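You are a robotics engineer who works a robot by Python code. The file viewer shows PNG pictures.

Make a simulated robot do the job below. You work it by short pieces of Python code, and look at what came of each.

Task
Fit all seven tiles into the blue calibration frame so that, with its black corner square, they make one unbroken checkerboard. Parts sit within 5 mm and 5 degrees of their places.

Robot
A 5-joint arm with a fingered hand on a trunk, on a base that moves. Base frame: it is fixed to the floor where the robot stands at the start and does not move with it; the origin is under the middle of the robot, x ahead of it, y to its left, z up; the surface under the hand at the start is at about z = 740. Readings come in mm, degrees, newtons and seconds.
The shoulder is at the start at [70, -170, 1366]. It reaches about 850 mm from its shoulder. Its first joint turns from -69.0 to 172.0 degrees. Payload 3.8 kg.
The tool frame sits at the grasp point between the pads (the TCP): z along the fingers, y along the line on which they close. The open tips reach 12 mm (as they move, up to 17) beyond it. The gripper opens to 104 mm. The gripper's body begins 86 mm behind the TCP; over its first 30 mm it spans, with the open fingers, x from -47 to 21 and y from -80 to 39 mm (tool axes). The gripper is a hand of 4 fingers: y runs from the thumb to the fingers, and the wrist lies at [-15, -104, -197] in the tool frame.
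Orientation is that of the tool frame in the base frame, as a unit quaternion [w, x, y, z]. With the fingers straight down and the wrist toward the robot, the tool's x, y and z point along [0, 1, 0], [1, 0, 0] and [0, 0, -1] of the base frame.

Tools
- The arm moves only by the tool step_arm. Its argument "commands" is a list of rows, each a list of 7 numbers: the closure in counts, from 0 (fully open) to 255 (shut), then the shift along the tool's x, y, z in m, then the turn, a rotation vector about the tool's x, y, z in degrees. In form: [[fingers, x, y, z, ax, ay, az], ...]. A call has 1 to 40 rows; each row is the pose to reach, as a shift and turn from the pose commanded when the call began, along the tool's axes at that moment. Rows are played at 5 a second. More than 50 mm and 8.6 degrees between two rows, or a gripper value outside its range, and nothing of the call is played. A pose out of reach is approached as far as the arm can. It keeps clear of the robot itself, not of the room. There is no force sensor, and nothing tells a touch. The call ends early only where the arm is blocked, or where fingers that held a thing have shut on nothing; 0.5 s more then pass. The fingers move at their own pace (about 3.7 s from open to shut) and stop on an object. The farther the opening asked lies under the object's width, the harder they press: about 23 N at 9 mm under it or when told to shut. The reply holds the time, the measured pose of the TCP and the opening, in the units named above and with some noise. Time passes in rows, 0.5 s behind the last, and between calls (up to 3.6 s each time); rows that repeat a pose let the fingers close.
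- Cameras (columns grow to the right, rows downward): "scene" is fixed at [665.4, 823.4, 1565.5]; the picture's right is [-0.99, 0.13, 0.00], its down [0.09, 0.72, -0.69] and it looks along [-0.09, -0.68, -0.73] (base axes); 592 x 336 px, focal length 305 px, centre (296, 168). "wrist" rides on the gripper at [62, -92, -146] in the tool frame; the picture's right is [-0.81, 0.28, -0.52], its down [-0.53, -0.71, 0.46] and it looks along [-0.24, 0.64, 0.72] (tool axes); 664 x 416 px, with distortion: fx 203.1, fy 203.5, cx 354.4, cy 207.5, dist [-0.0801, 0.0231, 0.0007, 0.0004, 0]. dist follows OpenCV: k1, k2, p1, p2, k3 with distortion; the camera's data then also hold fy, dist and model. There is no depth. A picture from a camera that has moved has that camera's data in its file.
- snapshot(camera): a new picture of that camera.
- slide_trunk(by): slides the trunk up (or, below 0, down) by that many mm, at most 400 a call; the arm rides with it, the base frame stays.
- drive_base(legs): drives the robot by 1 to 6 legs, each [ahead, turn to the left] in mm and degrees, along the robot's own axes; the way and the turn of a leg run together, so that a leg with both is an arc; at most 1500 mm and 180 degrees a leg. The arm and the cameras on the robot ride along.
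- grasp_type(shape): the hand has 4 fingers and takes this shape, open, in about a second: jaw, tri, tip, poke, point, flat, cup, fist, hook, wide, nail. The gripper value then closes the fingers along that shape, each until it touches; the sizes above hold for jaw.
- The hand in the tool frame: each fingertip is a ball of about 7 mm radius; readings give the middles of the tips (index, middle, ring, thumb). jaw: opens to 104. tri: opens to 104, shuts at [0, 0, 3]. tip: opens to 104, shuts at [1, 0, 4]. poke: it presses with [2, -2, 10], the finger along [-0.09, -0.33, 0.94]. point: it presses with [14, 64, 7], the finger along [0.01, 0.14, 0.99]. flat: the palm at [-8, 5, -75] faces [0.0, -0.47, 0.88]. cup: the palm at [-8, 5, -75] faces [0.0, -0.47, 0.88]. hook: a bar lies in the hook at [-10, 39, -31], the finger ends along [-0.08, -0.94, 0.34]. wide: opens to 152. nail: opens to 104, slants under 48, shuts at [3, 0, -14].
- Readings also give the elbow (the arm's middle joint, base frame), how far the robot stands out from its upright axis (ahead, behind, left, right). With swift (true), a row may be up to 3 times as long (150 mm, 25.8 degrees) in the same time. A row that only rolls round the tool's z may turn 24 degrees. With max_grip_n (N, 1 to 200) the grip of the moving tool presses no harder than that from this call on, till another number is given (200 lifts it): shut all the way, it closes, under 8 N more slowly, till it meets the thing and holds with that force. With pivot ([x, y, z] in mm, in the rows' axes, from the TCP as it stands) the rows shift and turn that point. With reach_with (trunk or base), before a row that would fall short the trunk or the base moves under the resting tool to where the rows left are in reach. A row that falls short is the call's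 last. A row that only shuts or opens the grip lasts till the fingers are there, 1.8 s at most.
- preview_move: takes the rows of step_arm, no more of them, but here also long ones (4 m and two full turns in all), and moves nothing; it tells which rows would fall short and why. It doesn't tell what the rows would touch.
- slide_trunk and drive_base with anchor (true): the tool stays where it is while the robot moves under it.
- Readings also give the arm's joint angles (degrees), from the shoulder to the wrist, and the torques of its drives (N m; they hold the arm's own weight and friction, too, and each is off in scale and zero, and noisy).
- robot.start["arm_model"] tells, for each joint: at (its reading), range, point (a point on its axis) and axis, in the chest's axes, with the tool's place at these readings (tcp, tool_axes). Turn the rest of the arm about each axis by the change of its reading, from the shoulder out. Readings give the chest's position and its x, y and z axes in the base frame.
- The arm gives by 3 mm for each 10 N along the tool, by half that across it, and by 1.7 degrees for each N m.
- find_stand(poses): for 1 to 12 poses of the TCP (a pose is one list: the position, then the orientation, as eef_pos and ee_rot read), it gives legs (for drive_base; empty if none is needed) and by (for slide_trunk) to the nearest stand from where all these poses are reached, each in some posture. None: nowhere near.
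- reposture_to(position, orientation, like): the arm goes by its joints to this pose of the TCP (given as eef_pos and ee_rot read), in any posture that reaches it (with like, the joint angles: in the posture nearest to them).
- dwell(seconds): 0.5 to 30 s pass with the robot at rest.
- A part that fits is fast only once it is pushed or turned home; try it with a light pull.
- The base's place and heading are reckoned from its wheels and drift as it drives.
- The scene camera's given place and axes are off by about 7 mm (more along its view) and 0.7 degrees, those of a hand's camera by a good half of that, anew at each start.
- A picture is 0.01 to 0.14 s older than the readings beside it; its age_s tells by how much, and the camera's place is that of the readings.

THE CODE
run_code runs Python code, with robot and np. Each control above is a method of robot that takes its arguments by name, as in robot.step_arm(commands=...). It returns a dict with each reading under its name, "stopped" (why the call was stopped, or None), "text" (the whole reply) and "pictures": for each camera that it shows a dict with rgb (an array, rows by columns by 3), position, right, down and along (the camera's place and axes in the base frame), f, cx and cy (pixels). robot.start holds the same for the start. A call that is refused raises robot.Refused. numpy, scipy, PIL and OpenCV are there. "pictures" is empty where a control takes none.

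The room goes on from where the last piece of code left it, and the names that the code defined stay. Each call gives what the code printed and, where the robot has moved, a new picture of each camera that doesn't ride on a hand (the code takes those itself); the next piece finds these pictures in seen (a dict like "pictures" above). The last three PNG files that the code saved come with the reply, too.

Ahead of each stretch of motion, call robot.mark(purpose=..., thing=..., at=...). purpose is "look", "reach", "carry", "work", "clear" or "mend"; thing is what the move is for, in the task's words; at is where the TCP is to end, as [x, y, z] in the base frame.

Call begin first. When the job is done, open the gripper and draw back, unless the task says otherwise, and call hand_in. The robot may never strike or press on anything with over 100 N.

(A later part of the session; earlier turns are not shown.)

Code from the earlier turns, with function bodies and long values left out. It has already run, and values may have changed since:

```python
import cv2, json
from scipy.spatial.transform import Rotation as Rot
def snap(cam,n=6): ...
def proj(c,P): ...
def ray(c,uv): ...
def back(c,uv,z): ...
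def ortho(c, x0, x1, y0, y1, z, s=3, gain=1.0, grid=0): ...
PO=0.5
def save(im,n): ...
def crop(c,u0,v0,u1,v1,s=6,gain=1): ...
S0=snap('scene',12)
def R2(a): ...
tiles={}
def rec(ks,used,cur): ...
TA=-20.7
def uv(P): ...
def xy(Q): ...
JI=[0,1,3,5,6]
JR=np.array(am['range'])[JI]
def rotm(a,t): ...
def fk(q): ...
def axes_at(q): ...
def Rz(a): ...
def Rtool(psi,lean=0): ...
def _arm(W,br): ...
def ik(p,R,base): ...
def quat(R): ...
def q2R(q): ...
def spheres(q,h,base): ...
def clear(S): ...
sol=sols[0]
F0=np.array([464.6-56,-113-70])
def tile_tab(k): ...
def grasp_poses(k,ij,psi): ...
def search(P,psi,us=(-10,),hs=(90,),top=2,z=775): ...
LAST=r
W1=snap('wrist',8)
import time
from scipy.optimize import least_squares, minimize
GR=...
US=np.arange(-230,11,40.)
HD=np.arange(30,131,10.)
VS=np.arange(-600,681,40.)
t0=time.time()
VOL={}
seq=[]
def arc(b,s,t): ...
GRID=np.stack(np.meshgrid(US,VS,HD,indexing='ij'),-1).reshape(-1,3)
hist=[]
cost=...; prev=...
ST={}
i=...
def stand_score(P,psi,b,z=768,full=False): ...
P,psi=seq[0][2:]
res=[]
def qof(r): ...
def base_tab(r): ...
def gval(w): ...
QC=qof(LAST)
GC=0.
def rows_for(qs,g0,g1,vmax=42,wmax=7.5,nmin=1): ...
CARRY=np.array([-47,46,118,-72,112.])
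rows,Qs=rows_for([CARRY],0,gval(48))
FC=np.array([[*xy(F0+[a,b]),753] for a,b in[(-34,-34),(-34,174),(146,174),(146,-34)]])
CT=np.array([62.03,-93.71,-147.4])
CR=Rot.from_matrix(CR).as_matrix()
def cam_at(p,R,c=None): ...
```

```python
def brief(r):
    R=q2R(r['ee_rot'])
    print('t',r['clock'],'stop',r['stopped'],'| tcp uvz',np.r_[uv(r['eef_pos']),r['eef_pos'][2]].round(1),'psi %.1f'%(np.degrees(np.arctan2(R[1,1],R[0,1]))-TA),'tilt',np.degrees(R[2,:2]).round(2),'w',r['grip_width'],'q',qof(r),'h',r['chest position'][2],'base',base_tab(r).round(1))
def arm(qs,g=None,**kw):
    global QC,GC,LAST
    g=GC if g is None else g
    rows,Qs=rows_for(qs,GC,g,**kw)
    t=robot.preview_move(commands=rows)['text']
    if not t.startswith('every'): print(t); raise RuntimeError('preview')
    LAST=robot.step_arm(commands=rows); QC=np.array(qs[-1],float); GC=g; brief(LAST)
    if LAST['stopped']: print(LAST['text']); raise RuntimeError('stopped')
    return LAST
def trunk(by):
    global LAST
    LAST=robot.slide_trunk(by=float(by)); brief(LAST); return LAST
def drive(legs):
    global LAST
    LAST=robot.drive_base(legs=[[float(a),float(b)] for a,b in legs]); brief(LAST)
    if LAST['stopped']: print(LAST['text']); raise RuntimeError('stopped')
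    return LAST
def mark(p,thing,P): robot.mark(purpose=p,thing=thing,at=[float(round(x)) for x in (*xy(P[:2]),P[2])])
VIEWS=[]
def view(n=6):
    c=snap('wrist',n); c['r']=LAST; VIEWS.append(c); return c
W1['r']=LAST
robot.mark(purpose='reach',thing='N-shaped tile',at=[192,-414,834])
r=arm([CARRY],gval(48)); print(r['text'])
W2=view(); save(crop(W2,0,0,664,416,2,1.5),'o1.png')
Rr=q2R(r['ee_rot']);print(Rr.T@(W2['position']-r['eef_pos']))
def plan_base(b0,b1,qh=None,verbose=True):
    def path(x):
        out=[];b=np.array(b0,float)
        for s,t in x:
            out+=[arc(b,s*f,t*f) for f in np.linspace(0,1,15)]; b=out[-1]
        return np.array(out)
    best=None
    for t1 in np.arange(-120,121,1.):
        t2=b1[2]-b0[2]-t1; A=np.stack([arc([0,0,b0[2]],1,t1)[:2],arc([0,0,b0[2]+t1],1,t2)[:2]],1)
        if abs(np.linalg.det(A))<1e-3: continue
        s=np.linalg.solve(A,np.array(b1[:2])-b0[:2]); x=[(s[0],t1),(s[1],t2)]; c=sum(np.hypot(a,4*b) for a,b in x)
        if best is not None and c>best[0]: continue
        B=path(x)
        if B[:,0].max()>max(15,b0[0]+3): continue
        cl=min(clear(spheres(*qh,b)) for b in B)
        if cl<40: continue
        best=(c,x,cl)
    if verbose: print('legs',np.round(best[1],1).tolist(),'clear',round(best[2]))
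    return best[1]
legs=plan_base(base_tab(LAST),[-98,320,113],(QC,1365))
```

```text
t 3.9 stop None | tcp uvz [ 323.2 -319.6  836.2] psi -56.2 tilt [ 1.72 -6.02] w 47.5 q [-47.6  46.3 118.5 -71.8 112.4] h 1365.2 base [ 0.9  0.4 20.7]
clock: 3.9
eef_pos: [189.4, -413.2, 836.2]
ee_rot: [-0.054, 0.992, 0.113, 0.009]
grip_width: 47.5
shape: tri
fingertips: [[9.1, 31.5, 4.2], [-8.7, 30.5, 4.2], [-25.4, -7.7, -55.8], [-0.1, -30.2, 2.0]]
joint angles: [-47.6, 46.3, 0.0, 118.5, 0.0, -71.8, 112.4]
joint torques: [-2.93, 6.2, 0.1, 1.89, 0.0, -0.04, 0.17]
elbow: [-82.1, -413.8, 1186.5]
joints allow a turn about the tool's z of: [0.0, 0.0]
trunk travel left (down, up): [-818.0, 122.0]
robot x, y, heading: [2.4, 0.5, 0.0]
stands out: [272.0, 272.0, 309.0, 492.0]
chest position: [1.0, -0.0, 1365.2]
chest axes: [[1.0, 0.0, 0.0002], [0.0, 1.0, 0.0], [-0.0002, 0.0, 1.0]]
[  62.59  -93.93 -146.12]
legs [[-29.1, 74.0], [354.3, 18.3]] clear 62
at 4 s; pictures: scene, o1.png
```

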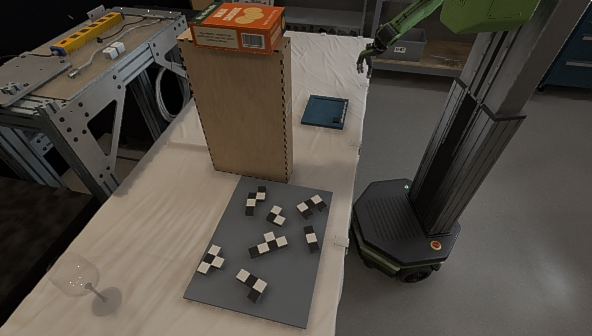

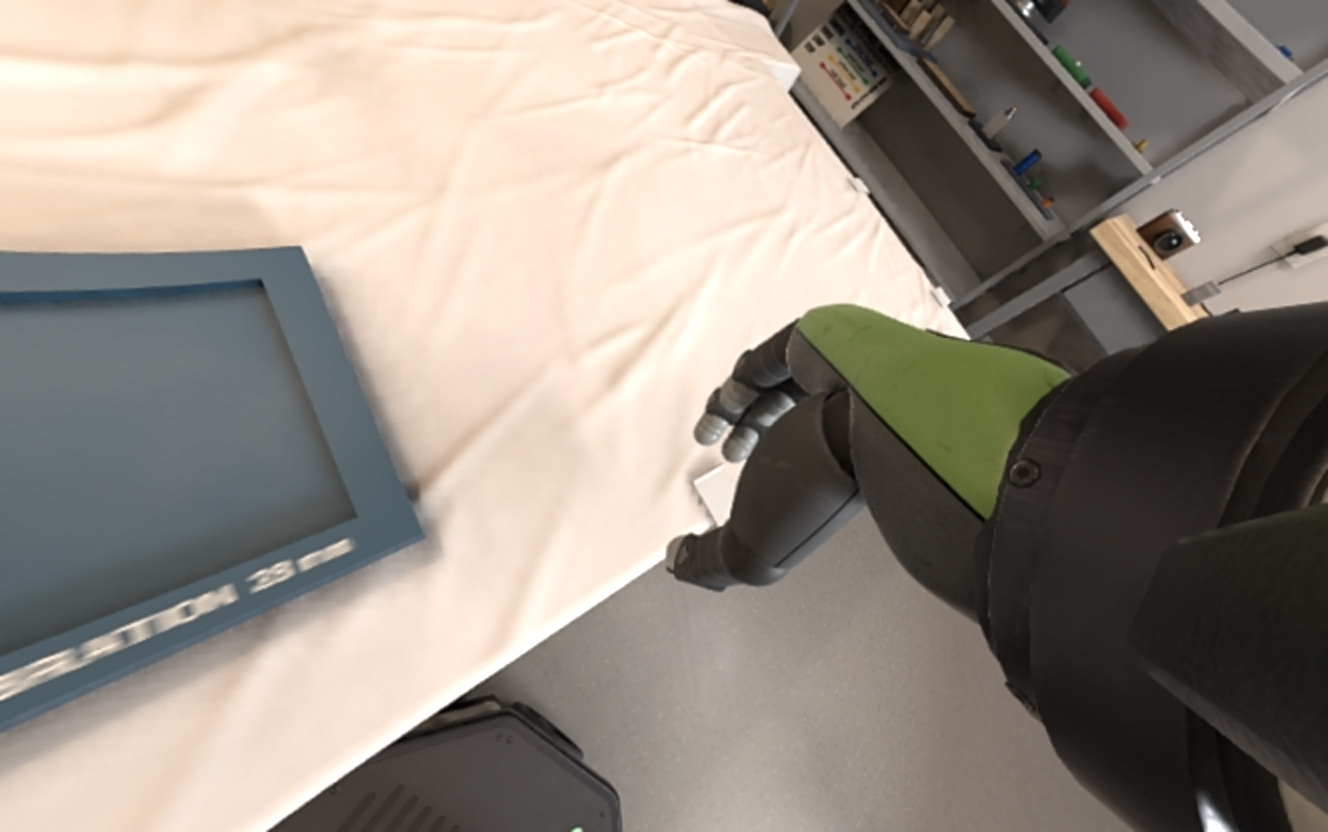

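```python
from scipy.ndimage import map_coordinates, gaussian_filter
print(fk(qof(LAST))[0]+LAST['chest position'],LAST['eef_pos'])
RT=Rz(-TA)
CAL=np.zeros(6)  # hand camera: shift (tool axes, mm) and turn (tool axes, deg)
def tool_of(c):
    M=Rot.from_matrix(np.stack([c['right'],c['down'],c['along']],1)).as_matrix(); R=M@CR.T
    return RT@(c['position']-R@CT),RT@R
def tcam(c,cal=None):
    cal=CAL if cal is None else cal
    if 'tool' not in c: c['tool']=tool_of(c)
    p,R=c['tool']; M=R@Rot.from_rotvec(np.radians(cal[3:6])).as_matrix()@CR
    d={k:c[k] for k in('rgb','f','fy','cx','cy','dist')}; d.update(position=p+R@(CT+cal[:3]),right=M[:,0],down=M[:,1],along=M[:,2]); return d
def scam(c):
    d=dict(c)
    for k in('position','right','down','along'): d[k]=RT@c[k]
    return d
def handmask(c):
    m=np.zeros((416,664),np.uint8)
    cv2.fillPoly(m,[np.array([(664,145),(540,178),(420,148),(394,160),(364,176),(360,200),(368,232),(360,262),(360,292),(385,298),(432,258),(452,292),(485,316),(500,360),(555,416),(664,416)])],1)
    ft=np.array(c['r']['fingertips']); cc=cam_at(np.zeros(3),np.eye(3))
    for i,(root,w) in {0:((378,186),22),1:((388,203),22),3:((372,273),32)}.items():
        cv2.line(m,tuple(int(t) for t in proj(cc,ft[i])),root,1,w)
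    m[:3]=1;m[-3:]=1;m[:,:3]=1;m[:,-3:]=1
    return m
def measure(c,cam,A,B,pol,rng=3,thr=3,trim=2.5,step=2.):
    # returns (segment index, fraction, measured pixel, normal, strength)
    if 'g' not in c: c['g']=c['rgb'].mean(2); c['m']=handmask(c) if 'dist' in c else np.zeros(c['g'].shape,np.uint8)
    I=[];T=[]
    for i,(a,b) in enumerate(zip(A,B)):
        L=np.linalg.norm(b-a); t=np.arange(trim,L-trim+.01,step)/L; I+=[i]*len(t); T+=list(t)
    I=np.array(I);T=np.array(T); P=A[I]+(B[I]-A[I])*T[:,None]
    d=P-cam['position']; front=(d@cam['along'])/np.linalg.norm(d,axis=1)>0.42
    p=proj(cam,P); e=proj(cam,P+(B[I]-A[I])*1e-3)-p; e/=np.linalg.norm(e,axis=1)[:,None]+1e-12; n=np.c_[e[:,1],-e[:,0]]
    s=np.arange(-rng-.75,rng+.76,.125); X=p[:,None]+n[:,None]*s[None,:,None]-PO
    pr=map_coordinates(c['g'],[X[...,1],X[...,0]],order=3,mode='nearest'); g=(pr[:,12:]-pr[:,:-12])/1.5; ss=s[6:-6]
    pl_=np.array(pol)[I]; g=np.where(pl_[:,None]==0,np.abs(g),g*pl_[:,None]); j=g.argmax(1); gm=g.max(1)
    wgt=np.clip(g-0.6*gm[:,None],0,None)*(np.abs(ss[None]-ss[j][:,None])<1.3); off=(wgt*ss).sum(1)/(wgt.sum(1)+1e-9)
    m=p+n*off[:,None]
    ok=front&(j>0)&(j<len(ss)-1)&(gm>thr)&(map_coordinates(c['m'],[m[:,1],m[:,0]],order=0,cval=1)==0)
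    return I[ok],T[ok],m[ok],n[ok],gm[ok]
def resid(cam,A,B,M):
    I,T,m,n,g=M; return ((m-proj(cam,A[I]+(B[I]-A[I])*T[:,None]))*n).sum(1)
def rect(a0,a1,b0,b1,z):
    P=np.array([[a0,b0,z],[a1,b0,z],[a1,b1,z],[a0,b1,z]],float); return P,np.roll(P,-1,0)
def place3(P,x): return P@Rz(x[3]).T+x[:3]
def overlay(cam,segs,name,box=(0,0,664,416),s=2,gain=1.5,pts=None):
    im=crop(cam,*box,s,gain).copy()
    for A,B,col in segs:
        for a,b in zip(A,B):
            p=(proj(cam,a+(b-a)*np.linspace(0,1,12)[:,None])-box[:2])*s-.5
            if np.abs(p).max()<5000: cv2.polylines(im,[np.round(p*16).astype(np.int32)],False,col,1,cv2.LINE_AA,4)
    if pts is not None:
        for p in (pts-box[:2])*s-.5: cv2.circle(im,(int(round(p[0])),int(round(p[1]))),1,(255,0,0),-1)
    save(im,name)
def fmodel(x):
    a,b,w=x[4:7]; A1,B1=rect(-a,a,-b,b,0); A2,B2=rect(-a-w,a+w,-b-w,b+w,0)
    return place3(np.r_[A1,A2],x),place3(np.r_[B1,B2],x)
for nm,c in(('o1.png',W1),('o2.png',W2)):
    x=np.array([464.6,-113,753,0,71,85,20.]); cam=tcam(c)
    for rng in(7,4,2):
        A,B=fmodel(x); M=measure(c,cam,A[4:],B[4:],[-1]*4,rng)
        f=lambda y:resid(cam,*[t[4:] for t in fmodel(np.r_[y,x[4:]])],M)
        s_=least_squares(f,x[:4],loss='soft_l1',f_scale=.3); x[:4]=s_.x
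    print(x,len(M[0]),s_.fun.std())
    overlay(cam,[(*fmodel(x),(255,255,0))],nm,(0,110,330,416),4,1.8,M[2])
```

```text
[ 190.37 -412.15  835.15] [189.4, -413.2, 836.2]
[ 465.18 -110.58  753.57   -0.15   71.     85.     20.  ] 331 0.3543324389254291
[ 462.45 -109.39  755.99   -0.06   71.     85.     20.  ] 177 0.2922724029146754
at 4 s; pictures: o1.png, o2.png
```

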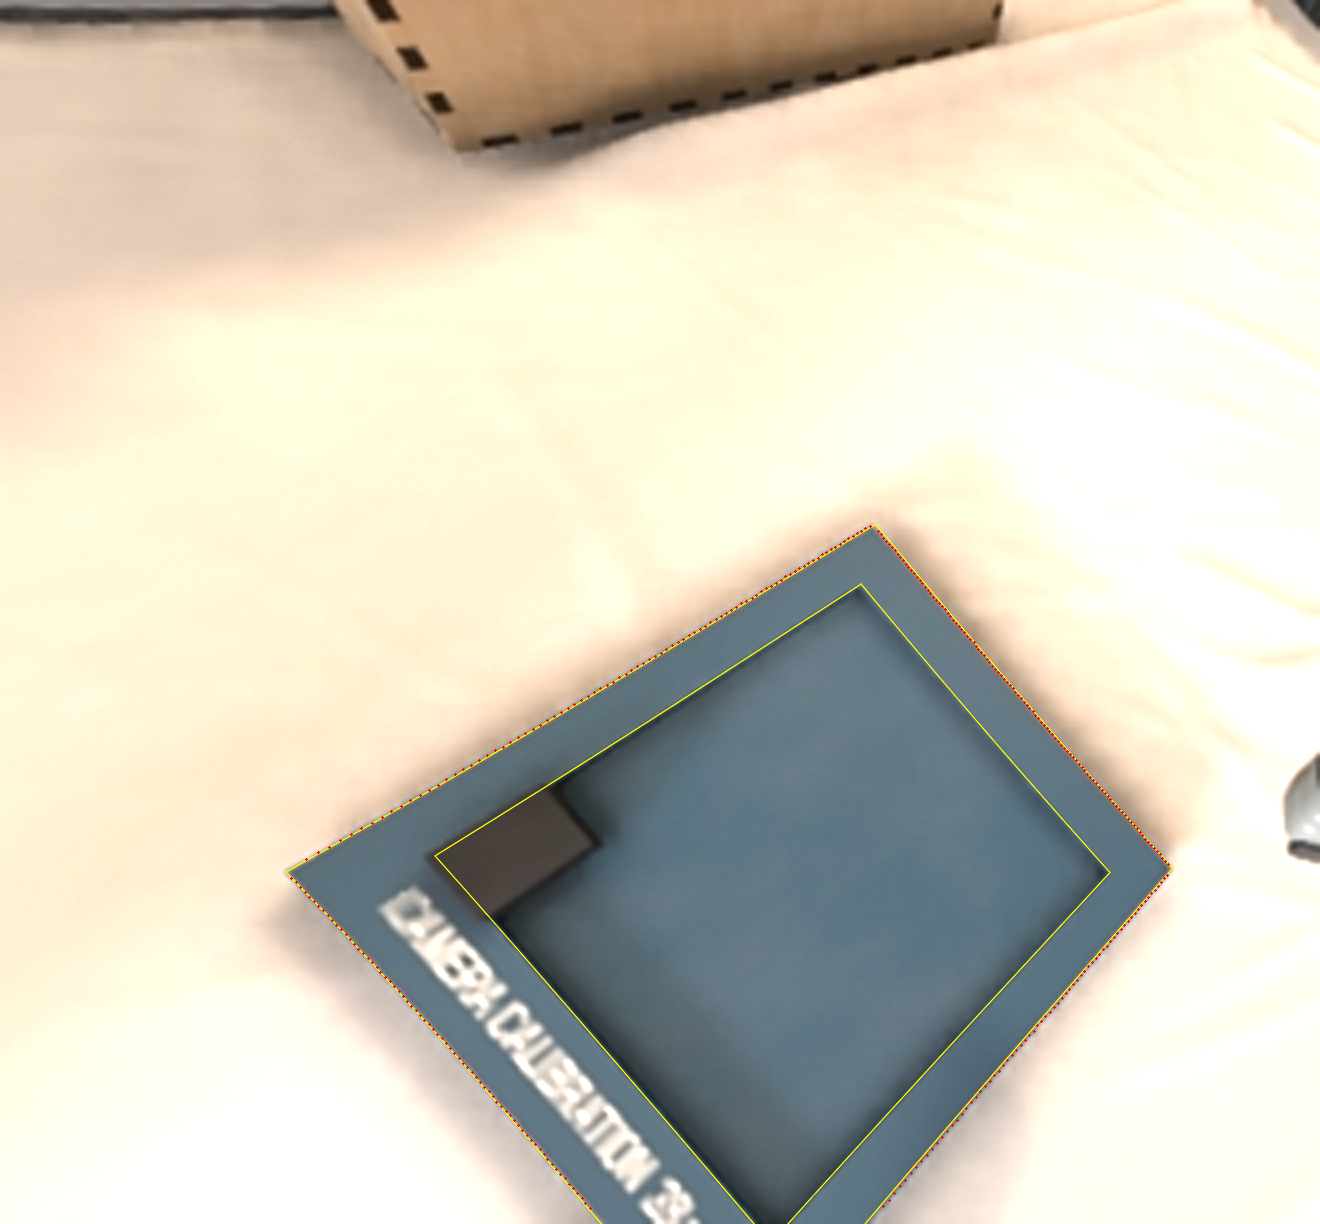

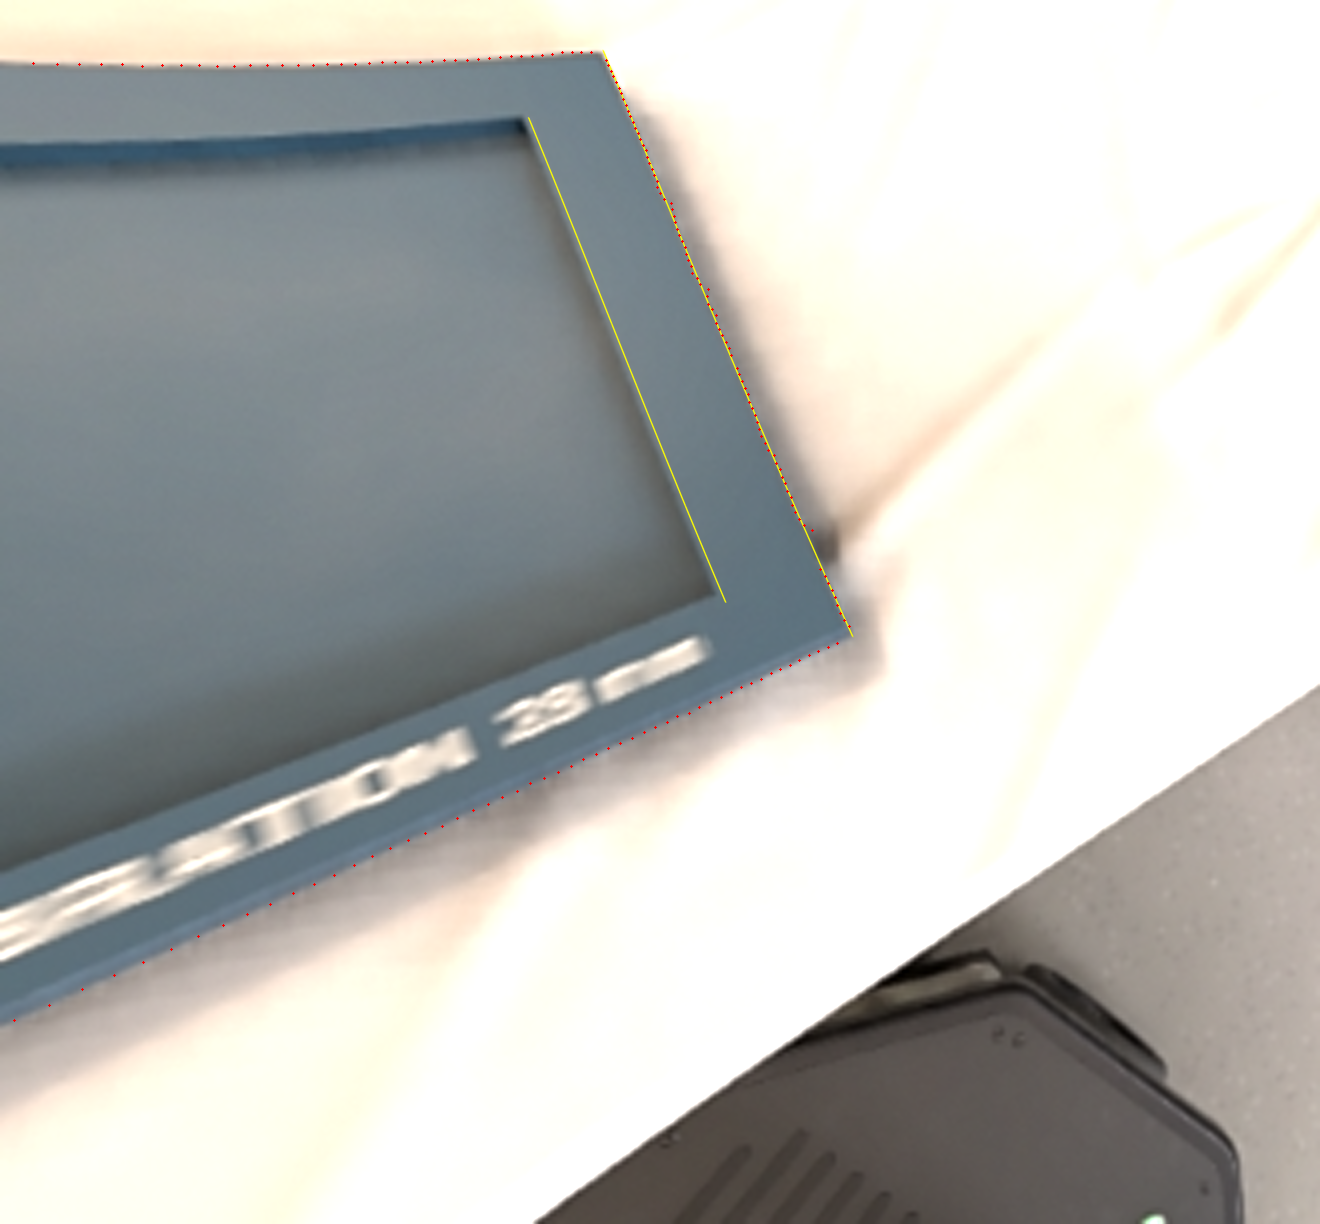

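```python
mark('reach','N-shaped tile',[615,449,765])
r=drive(legs); print(r['text'])
W3=view(); save(crop(W3,0,0,664,416,2,1.5),'o1.png')
```

```text
t 9.5 stop None | tcp uvz [227.2 641.  835.3] psi 34.2 tilt [ 1.84 -5.97] w 47.7 q [-47.5  46.3 118.4 -71.8 112.2] h 1366.3 base [-87.  314.8 111.1]
clock: 9.5
eef_pos: [439.1, 519.3, 835.3]
ee_rot: [-0.045, 0.619, 0.784, -0.031]
grip_width: 47.7
shape: tri
fingertips: [[9.1, 31.5, 4.2], [-8.7, 30.5, 4.2], [-24.4, -7.2, -55.5], [0.7, -31.4, 3.2]]
joint angles: [-47.5, 46.3, 0.0, 118.4, 0.0, -71.8, 112.2]
joint torques: [-3.57, 7.03, -0.3, 2.22, -0.08, 0.17, 0.2]
elbow: [448.5, 246.6, 1183.7]
trunk travel left (down, up): [-818.0, 122.0]
robot x, y, heading: [31.5, 330.1, 90.5]
stands out: [272.0, 272.0, 309.0, 493.0]
chest position: [29.9, 325.2, 1366.3]
chest axes: [[-0.0065, 1.0, 0.002], [-1.0, -0.0065, 0.0003], [0.0003, -0.002, 1.0]]
at 9 s; pictures: scene, o1.png
```

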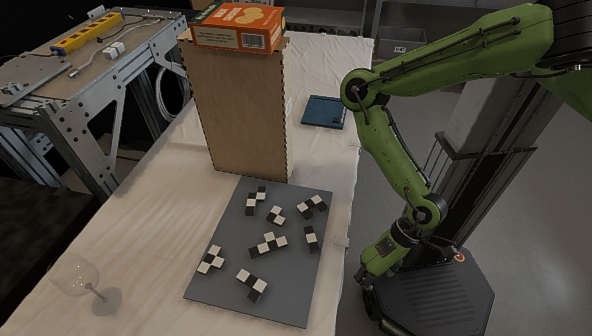

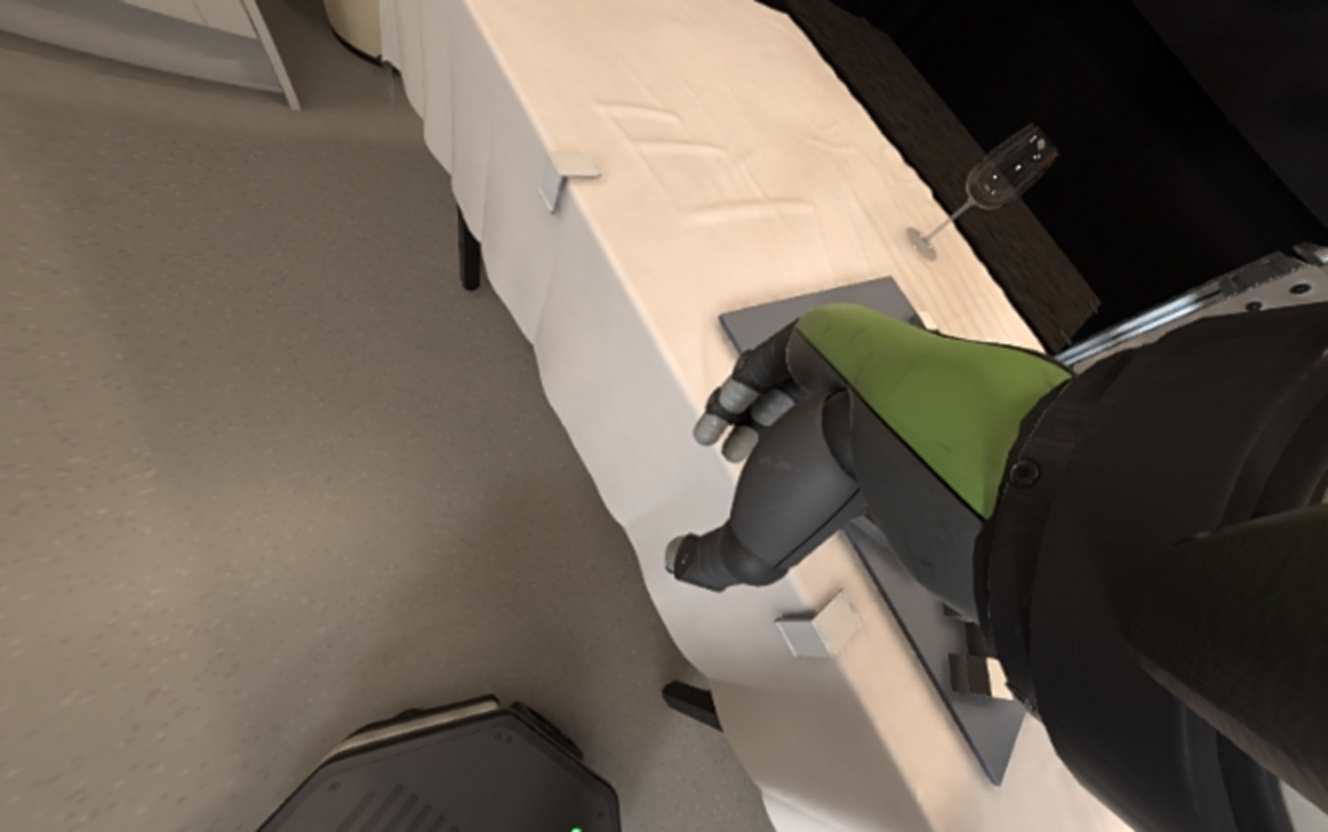

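```python
print(back(tcam(W3),np.array([[721,315],[998,782],[892,277]])/2,743))
SC=scam(S0); print(back(SC,np.array([[787,948],[946,132],[49,763]])/6+[175,170],743))
def tmodel(k,ins=0.):
    # edges of the white squares (white on the left), and outer edges of the black ones
    t=tiles[k]; cs={tuple(c):w for c,w in zip(t['cells'].tolist(),t['col'])}; A=[];B=[];kind=[];N=[]
    for c,w in cs.items():
        for d in((1,0),(0,1),(-1,0),(0,-1)):
            inner=(c[0]+d[0],c[1]+d[1]) in cs
            if inner and w=='B': continue
            n=np.array([*d,0.]); e=np.array([-d[1],d[0],0.]); m=np.array([c[0]*28,c[1]*28,0.])+n*(14-(0 if inner else ins))
            A.append(m-e*13);B.append(m+e*13);kind.append(0 if inner else 1 if w=='W' else 2);N.append(n)
    return np.array(A),np.array(B),np.array(kind),np.array(N)
TS={}
for k in tiles:
    t=tile_tab(k); A,B,kind,N=tmodel(k,.5); A,B=A[kind<2],B[kind<2]
    P=back(SC,proj(SC,[*t[:2],755]),763); x=np.array([*P,t[2]])
    for rng in(2.5,1.5):
        M=measure(S0,SC,place3(A,x),place3(B,x),[1]*len(A),rng,trim=4)
        g=lambda y:np.r_[y[:2],763,y[2]]
        s_=least_squares(lambda y:resid(SC,place3(A,g(y)),place3(B,g(y)),M)-y[3],np.r_[x[[0,1,3]],0]); x=g(s_.x)
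    TS[k]=x; print(k,x,s_.x[3].round(2),s_.fun.std().round(2))
def gloc(k):
    r,i,j,_=sol[k]; ij,psi,_=GR[k]; return R2(-90*r)@((np.array(ij)-[i,j])*28),psi-90*r
def pick_pose(k,x):
    l,a=gloc(k); return x[:2]+R2(x[3])@l,(a+x[3]+180)%360-180
P,psi=pick_pose('N',TS['N']); b=base_tab(LAST); f=stand_score(P,psi,b,z=762,full=True); print(P,psi,f)
def show_path(qs,h=None):
    rows,Qs=rows_for(qs,GC,GC); b=base_tab(LAST); h=h or LAST['chest position'][2]
    for q in Qs:
        p,R,_=fk(q); S=spheres(q,h,b); print(q.round(),(Rz(b[2])@p+[*b[:2],h]).round(),'tilt',round(np.degrees(np.arccos(-R[2,2]))),'box',round(clear(S)),'low',round((S[:,2]-S[:,3]).min()))
show_path([f[1]])
```

```text
[[387.9  765.92 743.  ]
 [384.47 319.1  743.  ]
 [721.78 758.04 743.  ]]
[[359.75 775.01 743.  ]
 [360.06 331.77 743.  ]
 [692.32 776.19 743.  ]]
T [666.26 694.75 763.   -97.17] -0.18 0.1
L [552.98 691.11 763.   163.36] -0.22 0.07
Y [ 547.14  615.57  763.   -145.01] -0.22 0.09
N [606.89 480.09 763.   -79.18] -0.17 0.12
V [504.02 496.57 763.   -14.75] -0.19 0.08
I [382.97 561.12 763.   -64.15] -0.23 0.08
U [ 445.03  431.73  763.   -133.26] -0.22 0.09
[612.15 452.58] 10.824812292222191 (np.float64(0.24822556818859157), array([-63.02,  52.3 ,  51.29,  -9.74, 143.37]), np.float64(1316.068100420518), np.float64(32.678966760993006), np.float64(0.06413822625949431))
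[-48.  46. 115. -69. 114.] [247. 637. 823.] tilt 6 box 124 low 810
[-49.  47. 108. -63. 117.] [280. 626. 802.] tilt 6 box 120 low 789
[-51.  48. 102. -57. 120.] [315. 612. 785.] tilt 5 box 117 low 773
[-52.  48.  96. -51. 123.] [351. 596. 773.] tilt 5 box 113 low 760
[-54.  49.  89. -45. 125.] [387. 579. 765.] tilt 4 box 110 low 752
[-55.  49.  83. -40. 128.] [424. 560. 760.] tilt 4 box 107 low 749
[-57.  50.  77. -34. 131.] [460. 541. 761.] tilt 3 box 105 low 750
[-58.  50.  72. -29. 134.] [496. 521. 765.] tilt 3 box 102 low 754
[-60.  51.  66. -23. 137.] [531. 501. 774.] tilt 2 box 91 low 763
[-61.  51.  60. -18. 139.] [564. 482. 786.] tilt 1 box 68 low 777
[-62.  52.  54. -12. 142.] [597. 462. 803.] tilt 0 box 44 low 793
code16:31: RuntimeWarning: invalid value encountered in arccos
  p,R,_=fk(q); S=spheres(q,h,b); print(q.round(),(Rz(b[2])@p+[*b[:2],h]).round(),'tilt',round(np.degrees(np.arccos(-R[2,2]))),'box',round(clear(S)),'low',round((S[:,2]-S[:,3]).min()))
Traceback (most recent call last):
  File "code16", line 32, in <module>
    show_path([f[1]])
    ~~~~~~~~~^^^^^^^^
  File "code16", line 31, in show_path
    p,R,_=fk(q); S=spheres(q,h,b); print(q.round(),(Rz(b[2])@p+[*b[:2],h]).round(),'tilt',round(np.degrees(np.arccos(-R[2,2]))),'box',round(clear(S)),'low',round((S[:,2]-S[:,3]).min()))
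                                                                                          ~~~~~^^^^^^^^^^^^^^^^^^^^^^^^^^^^^^^^
ValueError: cannot convert float NaN to integer
at 9 s; pictures: none, as the robot has not moved
```

```python
def rigid(P,Q):
    a=P-P.mean(0);b=Q-Q.mean(0); t=np.degrees(np.arctan2((a[:,0]*b[:,1]-a[:,1]*b[:,0]).sum(),(a*b).sum())); return np.r_[Q.mean(0)-R2(t)@P.mean(0),t]
MAT=back(SC,np.array([[787,948],[946,132],[49,763]])/6+[175,170],743)
DR=rigid(back(tcam(W3),np.array([[721,315],[998,782],[892,277]])/2,743)[:,:2],MAT[:,:2]); print(DR)
def o2w(x,D=None):
    D=DR if D is None else D; y=np.array(x,float); y[:2]=R2(D[2])@y[:2]+D[:2]; y[-1]+=D[2]; return y
def w2o(x,D=None):
    D=DR if D is None else D; y=np.array(x,float); y[:2]=R2(-D[2])@(y[:2]-D[:2]); y[-1]-=D[2]; return y
def bw(): return o2w(base_tab(LAST))
def H(): return LAST['chest position'][2]
def jac(q):
    p,R,pts=fk(q); A=axes_at(q); return np.cross(A,p-pts).T*np.pi/180
def at_pos(q,p):
    q=np.array(q,float); z0=fk(q)[1][:,2]
    def f(y):
        pp,R,_=fk(y); return np.r_[pp-p,(y-q)*.15,(R[:,2]-z0)*20]
    return least_squares(f,np.clip(q,JR[:,0]+3.1,JR[:,1]-3.1),bounds=(JR[:,0]+3,JR[:,1]-3)).x
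def line_to(q1,qa=None,bump=0,n=5,side=(0,0)):
    qa=QC if qa is None else qa; p0=fk(qa)[0];p1=fk(q1)[0]; out=[]
    for t in np.arange(1,n)/n:
        out.append(at_pos(qa+(q1-qa)*t,p0+(p1-p0)*t+np.array([*side,bump])*4*t*(1-t)))
    return out+[np.array(q1)]
def show_path(qs,h=None,b=None,full=True):
    rows,Qs=rows_for(qs,GC,GC); b=bw() if b is None else b; h=h or H(); cl=[];lo=[]
    for q in Qs:
        p,R,_=fk(q); S=spheres(q,h,b); cl.append(clear(S)); lo.append((S[:,2]-S[:,3]).min())
        if full: print(q.round(),(Rz(b[2])@p+[*b[:2],h]).round(),'tilt',round(np.degrees(np.arccos(min(1,-R[2,2])))),'box',round(cl[-1]),'low',round(lo[-1]))
    print('rows',len(rows),'box clear',round(min(cl)),'lowest',round(min(lo))); return min(cl),min(lo)
print(bw()); f=stand_score(P,psi,bw(),z=762,full=True); print(P,psi,f)
qv=at_pos(f[1],fk(f[1])[0]+Rz(-bw()[2])@[-45,35,25])
show_path(line_to(qv))
```

```text
[-18.57   6.3    0.81]
[-110.    319.81  111.89]
[612.15 452.58] 10.824812292222191 (np.float64(0.07870421917361152), array([-65.06,  53.23,  46.71,  -4.22, 145.85]), np.float64(1295.030992327028), np.float64(33.47527936582857), np.float64(0.09164573205789772))
[-51.  50. 118. -68. 115.] [215. 648. 838.] tilt 6 box 141 low 825
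[-59.  58. 116. -62. 122.] [249. 631. 841.] tilt 6 box 132 low 828
[-62.  61. 114. -62. 129.] [281. 617. 839.] tilt 4 box 132 low 827
[-63.  60. 113. -66. 133.] [307. 605. 839.] tilt 3 box 130 low 830
[-63.  59. 111. -71. 136.] [335. 592. 842.] tilt 6 box 128 low 830
[-63.  59. 106. -70. 137.] [372. 583. 838.] tilt 10 box 128 low 824
[-63.  59. 100. -61. 134.] [390. 584. 823.] tilt 9 box 128 low 811
[-63.  59.  96. -53. 131.] [393. 587. 810.] tilt 7 box 128 low 801
[-63.  59.  93. -44. 128.] [392. 591. 800.] tilt 6 box 128 low 789
[-63.  59.  90. -35. 125.] [387. 594. 792.] tilt 7 box 128 low 779
[-63.  59.  87. -26. 122.] [382. 596. 787.] tilt 10 box 128 low 771
[-63.  59.  84. -17. 119.] [375. 597. 784.] tilt 13 box 128 low 766
[-63.  59.  81.  -9. 116.] [369. 598. 784.] tilt 16 box 128 low 763
[-63.  59.  78.   0. 113.] [363. 597. 787.] tilt 20 box 129 low 764
[-63.  59.  74.   9. 110.] [358. 594. 792.] tilt 23 box 129 low 768
[-63.  59.  71.  18. 107.] [355. 591. 800.] tilt 26 box 129 low 775
[-63.  59.  67.  27. 104.] [355. 586. 809.] tilt 28 box 128 low 784
[-63.  59.  63.  35. 101.] [360. 579. 821.] tilt 30 box 122 low 796
[-63.  59.  57.  44.  98.] [376. 569. 835.] tilt 31 box 111 low 811
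[-63.  59.  50.  49.  97.] [413. 556. 846.] tilt 29 box 96 low 823
[-63.  59.  46.  49. 100.] [446. 545. 849.] tilt 26 box 84 low 825
[-63.  58.  43.  47. 105.] [468. 535. 851.] tilt 26 box 74 low 826
[-63.  58.  40.  46. 110.] [488. 524. 852.] tilt 26 box 63 low 827
[-63.  57.  38.  44. 115.] [510. 514. 853.] tilt 24 box 53 low 828
[-63.  56.  36.  40. 120.] [533. 504. 855.] tilt 22 box 45 low 831
[-63.  56.  34.  36. 124.] [556. 493. 857.] tilt 19 box 37 low 834
[-63.  56.  33.  34. 126.] [568. 488. 858.] tilt 17 box 34 low 836
rows 27 box clear 34 lowest 763
at 9 s; pictures: none, as the robot has not moved
```

```python
def at_pos(q,p,wq=.5,wo=200):
    q=np.array(q,float); z0=fk(q)[1][:,2]
    def f(y):
        pp,R,_=fk(y); return np.r_[(pp-p)*[.25,.25,1],(y-q)*wq,(R[:,2]-z0)*wo]
    return least_squares(f,np.clip(q,JR[:,0]+3.1,JR[:,1]-3.1),bounds=(JR[:,0]+3,JR[:,1]-3)).x
for s_,t_ in[(0,-4),(0,-7),(0,-10),(0,-15),(60,-10),(100,-15),(150,-20),(180,-25),(220,-30)]:
    b=arc(bw(),s_,t_)
    for q,h,m,s in ik([*P,762],Rtool(psi),b):
        S=spheres(q,h,b); print(s_,t_,b.round(),q.round(),round(h),round(s,3),[round(clear(S[i:i+1])) for i in range(5,14)])
```

```text
60 -10 [-127.  377.  102.] [-62.  57.  47.  -3. 138.] 1293 0.111 [49, 33, 128, 127, 99, 73, 52, 38, 36]
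100 -15 [-135.  416.   97.] [-59.  58.  46.  -1. 133.] 1294 0.123 [49, 33, 128, 136, 107, 79, 56, 40, 36]
150 -20 [-141.  466.   92.] [-55.  58.  42.   3. 127.] 1294 0.142 [49, 33, 128, 151, 119, 89, 63, 44, 36]
180 -25 [-139.  496.   87.] [-55.  60.  45.   3. 124.] 1292 0.149 [49, 33, 128, 149, 117, 88, 62, 43, 36]
220 -30 [-136.  536.   82.] [-54.  61.  45.   4. 120.] 1290 0.169 [49, 33, 128, 153, 121, 91, 65, 45, 36]
at 9 s; pictures: none, as the robot has not moved
```

```python
for dP in([0,0],[-6,0],[6,0],[0,-8],[0,8]):
    for dpsi in(-6,-4,-2,0,2):
        print(dP,dpsi,[(q.round(),round(h),round(s,3)) for q,h,m,s in ik([*(P+dP),762],Rtool(psi+dpsi),bw())])
# feasible heading intervals in the robot's own frame
for x in(100,150,200,250,300,350,400,450,500):
    line=''
    for y in(-400,-450,-500,-550,-600,-650,-700,-750):
        ok=[ps for ps in range(-180,100,3) if any(m>5 and abs(s)>.05 and h<1430 and q[2]>22 and q[1]<90 for q,h,m,s in ik([x,y,762],Rtool(ps),[0,0,0]))]
        seg=np.split(ok,np.where(np.diff(ok)>3)[0]+1) if ok else []
        line+=' | %d:'%y+','.join('%d..%d'%(s[0],s[-1]) for s in seg)
    print(x,line)
```

```text
[0, 0] -6 []
[0, 0] -4 []
[0, 0] -2 []
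[0, 0] 0 [(array([-65.,  53.,  47.,  -4., 146.]), 1295, np.float64(0.092))]
[0, 0] 2 [(array([-60.,  51.,  41.,  -1., 140.]), 1307, np.float64(0.09))]
[-6, 0] -6 []
[-6, 0] -4 []
[-6, 0] -2 []
[-6, 0] 0 [(array([-64.,  52.,  47.,  -5., 145.]), 1303, np.float64(0.085))]
[-6, 0] 2 [(array([-59.,  50.,  41.,  -2., 139.]), 1316, np.float64(0.083))]
[6, 0] -6 []
[6, 0] -4 []
[6, 0] -2 []
[6, 0] 0 []
[6, 0] 2 [(array([-61.,  52.,  41.,  -0., 141.]), 1299, np.float64(0.098))]
[0, -8] -6 []
[0, -8] -4 []
[0, -8] -2 []
[0, -8] 0 [(array([-63.,  52.,  44.,  -3., 143.]), 1302, np.float64(0.088))]
[0, -8] 2 [(array([-58.,  50.,  38.,   1., 137.]), 1314, np.float64(0.091))]
[0, 8] -6 []
[0, 8] -4 []
[0, 8] -2 []
[0, 8] 0 []
[0, 8] 2 [(array([-63.,  53.,  44.,  -3., 142.]), 1300, np.float64(0.092))]
100  | -400:-138..-102,-3..12 | -450:-129..-96,-9..15 | -500:-117..-93,-15..15 | -550:-108..-90,-24..18 | -600:-96..-87,-39..21 | -650:-60..24 | -700:-72..30 | -750:-66..-6
150  | -400:-141..-84,-9..15 | -450:-132..-84,-15..18 | -500:-120..-81,-21..21 | -550:-108..-81,-30..24 | -600:-93..-78,-45..27 | -650:-66..30 | -700:-63..36 | -750:-60..3
200  | -400:-144..-69,-12..21 | -450:-135..-69,-21..24 | -500:-126..-69,-27..24 | -550:-111..-69,-36..27 | -600:-93..-72,-60..33 | -650:-60..36 | -700:-57..30 | -750:-54..6
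250  | -400:-150..-138,-99..-54,-15..30 | -450:-144..-57,-21..36 | -500:-135..-54,-30..30,36..36 | -550:-129..-63,-54..30,36..36 | -600:-132..-75,-51..27,42..42 | -650:-51..24 | -700:-42..0,6..9,15..15 | -750:-42..-42,-36..-36,-30..-15,-9..-6,0..0
300  | -400:-156..-150,-90..-39,-33..21 | -450:-153..-45,-36..21,30..30 | -500:-153..-54,-36..18,24..24 | -550:-147..-60,-36..9,15..15,21..21,30..30 | -600:-138..-72,-42..-42,-30..6,12..15 | -650:-120..-93,-39..-30,-21..-18,-12..-9,-3..0 | -700:-30..-30,-24..-24,-15..-15 | -750:-153..-150
350  | -400:-165..-156,-81..-36 | -450:-162..-144,-105..-45 | -500:-159..-51 | -550:-156..-60 | -600:-153..-69 | -650:-156..-87 | -700:-153..-123 | -750:-132..-126
400  | -400:-168..-165,-75..-39 | -450:-168..-159,-93..-45 | -500:-165..-150,-114..-51 | -550:-168..-57 | -600:-159..-69 | -650:-138..-84 | -700:-126..-99 | -750:-114..-108
450  | -400:-174..-174,-66..-39 | -450:-174..-174,-81..-45 | -500:-96..-48 | -550:-108..-57 | -600:-111..-69 | -650:-111..-81 | -700:-105..-90 | -750:-93..-93
500  | -400:-60..-39 | -450:-72..-42 | -500:-81..-48 | -550:-87..-57 | -600:-90..-66 | -650:-90..-75 | -700:-87..-81 | -750:-75..-75
at 9 s; pictures: none, as the robot has not moved
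```

```python
f=stand_score(P+[-3,14],psi+3,bw(),z=762,full=True); print(f)
qs=line_to(f[1],n=4); show_path(qs)
print(robot.preview_move(commands=rows_for(qs,GC,GC)[0])['text'])
```

```text
(np.float64(0.38125959312070573), array([-61.42,  52.57,  44.26,  -2.88, 140.86]), np.float64(1304.1315436323414), np.float64(42.37044664239846), np.float64(0.08877561518193483))
[-51.  49. 118. -70. 116.] [220. 640. 836.] tilt 5 box 142 low 823
[-57.  55. 115. -65. 125.] [256. 621. 834.] tilt 5 box 130 low 821
[-62.  60. 110. -58. 132.] [294. 620. 828.] tilt 5 box 131 low 815
[-63.  62. 103. -52. 135.] [334. 626. 821.] tilt 3 box 135 low 810
[-63.  63.  97. -47. 136.] [375. 628. 816.] tilt 2 box 137 low 806
[-63.  63.  89. -40. 137.] [415. 624. 811.] tilt 1 box 137 low 801
[-63.  62.  80. -31. 137.] [454. 614. 807.] tilt 2 box 135 low 797
[-63.  61.  72. -22. 137.] [491. 598. 807.] tilt 3 box 133 low 796
[-63.  60.  65. -15. 137.] [525. 577. 811.] tilt 3 box 127 low 800
[-63.  59.  58. -10. 138.] [557. 553. 818.] tilt 2 box 109 low 807
[-63.  57.  52.  -7. 138.] [584. 522. 823.] tilt 1 box 86 low 813
[-62.  54.  47.  -4. 140.] [602. 486. 824.] tilt 0 box 58 low 815
[-61.  53.  44.  -3. 141.] [609. 467. 824.] tilt 0 box 42 low 815
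rows 13 box clear 42 lowest 796
every row is in reach
fingertips at the last pose, as now bent (base frame): [[784.0, 206.0, 820.0], [782.0, 188.0, 820.0], [742.0, 177.0, 880.0], [720.0, 205.0, 821.0]]
at 9 s; pictures: scene
```

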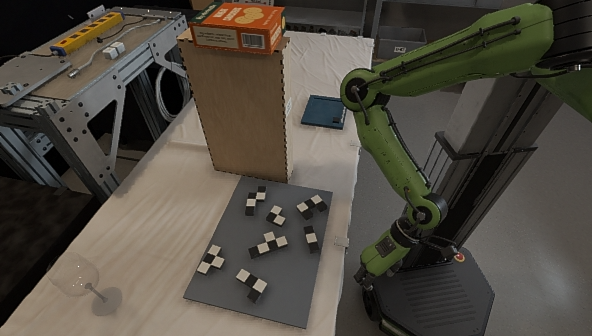

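```python
mark('reach','N-shaped tile',[*w2o([*P,0])[:2],762])
r=arm(qs[:3])
W4=view(8); save(crop(W4,0,0,664,416,2,1.5),'o1.png')
print(fk(qof(LAST))[0],fk(QC)[0],QC)
```

```text
t 12.1 stop None | tcp uvz [586.3 537.4 817.7] psi 23.7 tilt [ 0.06 -2.27] w 47.7 q [-62.9  58.6  56.7  -8.7 137.4] h 1366.0 base [-87.6 315.5 111.1]
[ -37.28 -709.43 -547.03] [ -38.27 -709.13 -547.21] [-63.    58.56  57.03  -9.38 137.59]
at 12 s; pictures: scene, o1.png
```

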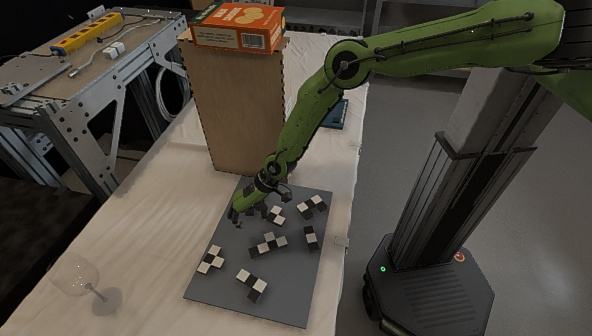

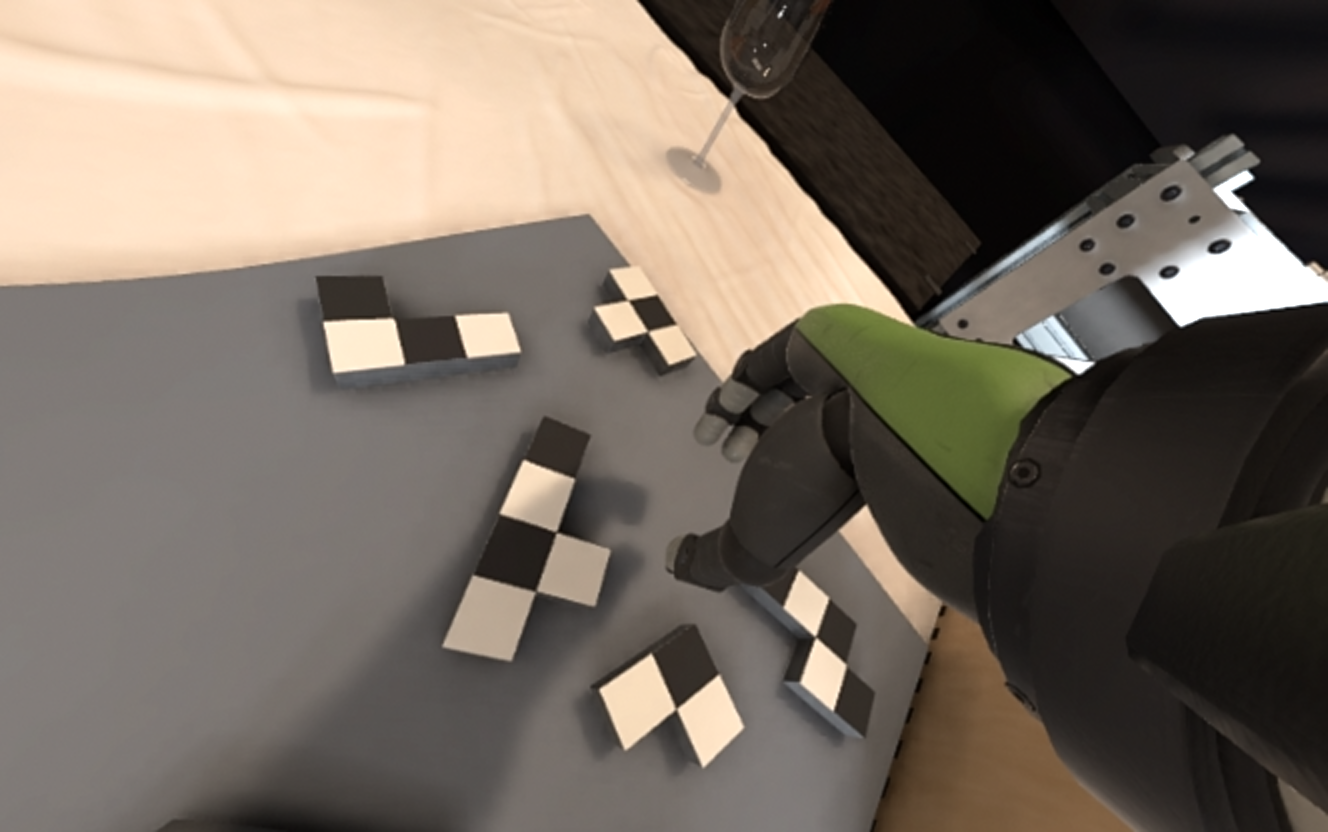

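```python
INS=0.5
def coarse(c,cam,poses,span=30,dth=(-3,-1.5,0,1.5,3)):
    # common shift and turn of several tiles by their colours
    if 'g' not in c: c['g']=c['rgb'].mean(2); c['m']=handmask(c)
    Ps=[];Wt=[]
    for k,x in poses.items():
        for cell,w in zip(tiles[k]['cells'],tiles[k]['col']):
            for a in(-11.5,-4,4,11.5):
                for b in(-11.5,-4,4,11.5): Ps.append(place3(np.array([cell[0]*28+a,cell[1]*28+b,0]),x)); Wt.append(1 if w=='W' else -1)
    Ps=np.array(Ps);Wt=np.array(Wt); c0=Ps.mean(0)*[1,1,0]; lg=gaussian_filter(np.log(c['g']+5),.8); lg=np.where(c['m']>0,0,np.clip(lg-np.log(70),-.6,.6)); best=(-1e9,)
    D=np.array([[a,b,0] for a in np.arange(-span,span+1,2.) for b in np.arange(-span,span+1,2.)])
    for t in dth:
        p=proj(cam,((Ps-c0)@Rz(t).T+c0)[None]+D[:,None])-PO; s=(map_coordinates(lg,[p[...,1],p[...,0]],order=1)*Wt).sum(1)
        if s.max()>best[0]: best=(s.max(),D[s.argmax()],t)
    return {k:np.r_[Rz(best[2])@(x[:3]-c0)+c0+best[1],x[3]+best[2]] for k,x in poses.items()}
def tmeas(c,cam,k,x,rng,T=None):
    T=T or place3; A,B,kind,N=tmodel(k,INS); a,b=T(A,x),T(B,x); n=T(A+N,x)-a
    far=((cam['position']-a)*n).sum(1)<-3
    M=measure(c,cam,a,b,np.where(kind<2,1,-1),rng,thr=6); ok=((kind<2)|far)[M[0]]&((kind[M[0]]==2)|(M[4]>15))
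    return tuple(m[ok] for m in M)
def tres(cam,k,x,M,ins,bw_,bb,T=None):
    T=T or place3; A,B,kind,N=tmodel(k,ins); return (resid(cam,T(A,x),T(B,x),M)-np.where(kind[M[0]]<2,bw_,bb))*np.where(kind[M[0]]<2,1,.6)
cam=tcam(W4); X=coarse(W4,cam,{k:w2o(TS[k]) for k in 'TLYVN'}); ks=list(X)
for free in(0,1):
  for rng in(4,2,1.5):
    Ms={k:tmeas(W4,cam,k,X[k],rng) for k in ks}
    def f(y):
        cm=tcam(W4,np.r_[0,0,0,y[4:6]*free,0]); return np.concatenate([tres(cm,k,np.r_[y[6+3*i:8+3*i],y[0],y[8+3*i]],Ms[k],y[1],y[2],y[3]) for i,k in enumerate(ks)])
    s_=least_squares(f,np.r_[X['N'][2],.5,0,0,0,0,np.concatenate([X[k][[0,1,3]] for k in ks])],loss='soft_l1',f_scale=.2); y=s_.x
    X={k:np.r_[y[6+3*i:8+3*i],y[0],y[8+3*i]] for i,k in enumerate(ks)}; cam=tcam(W4,np.r_[0,0,0,y[4:6]*free,0])
  print(y[:6],s_.fun.std(),np.median(np.abs(s_.fun)))
  for k in ks: print(k,X[k],X[k]-w2o(TS[k]))
segs=[]
for k in ks:
    A,B,kind,N=tmodel(k,y[1]); segs+=[(place3(A,X[k]),place3(B,X[k]),(0,255,0)),(place3(A[kind>0],X[k]-[0,0,16,0]),place3(B[kind>0],X[k]-[0,0,16,0]),(255,255,0))]
overlay(cam,segs,'o1.png',(150,120,450,400),4,1.5)
save(crop(W4,280,270,450,395,8,2.2),'o2.png')
```

```text
[  764.17     0.58    -0.23     0.08 18721.13 10518.66] 0.14516644624437255 0.08752441608900072
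T [685.26 675.73 764.17 -98.3 ] [-9.27 -2.93  1.17 -0.32]
L [573.44 674.22 764.17 162.18] [-7.76 -2.41  1.17 -0.37]
Y [ 566.58  600.54  764.17 -146.15] [-7.72 -0.64  1.17 -0.32]
V [521.31 482.79 764.17 -15.79] [-8.18 -0.01  1.17 -0.23]
N [623.56 463.96 764.17 -79.99] [-8.56 -0.9   1.17 -0.  ]
[764.71   0.57  -0.23   0.05  -0.43   0.29] 0.09434150270836848 0.05063884512167785
T [687.29 677.68 764.71 -98.49] [-7.24 -0.98  1.71 -0.51]
L [574.66 676.26 764.71 162.23] [-6.54 -0.37  1.71 -0.32]
Y [ 567.56  602.06  764.71 -146.2 ] [-6.74  0.88  1.71 -0.37]
V [522.05 484.8  764.71 -15.82] [-7.43  2.    1.71 -0.26]
N [624.22 466.15 764.71 -80.4 ] [-7.9   1.29  1.71 -0.41]
at 12 s; pictures: o1.png, o2.png
```

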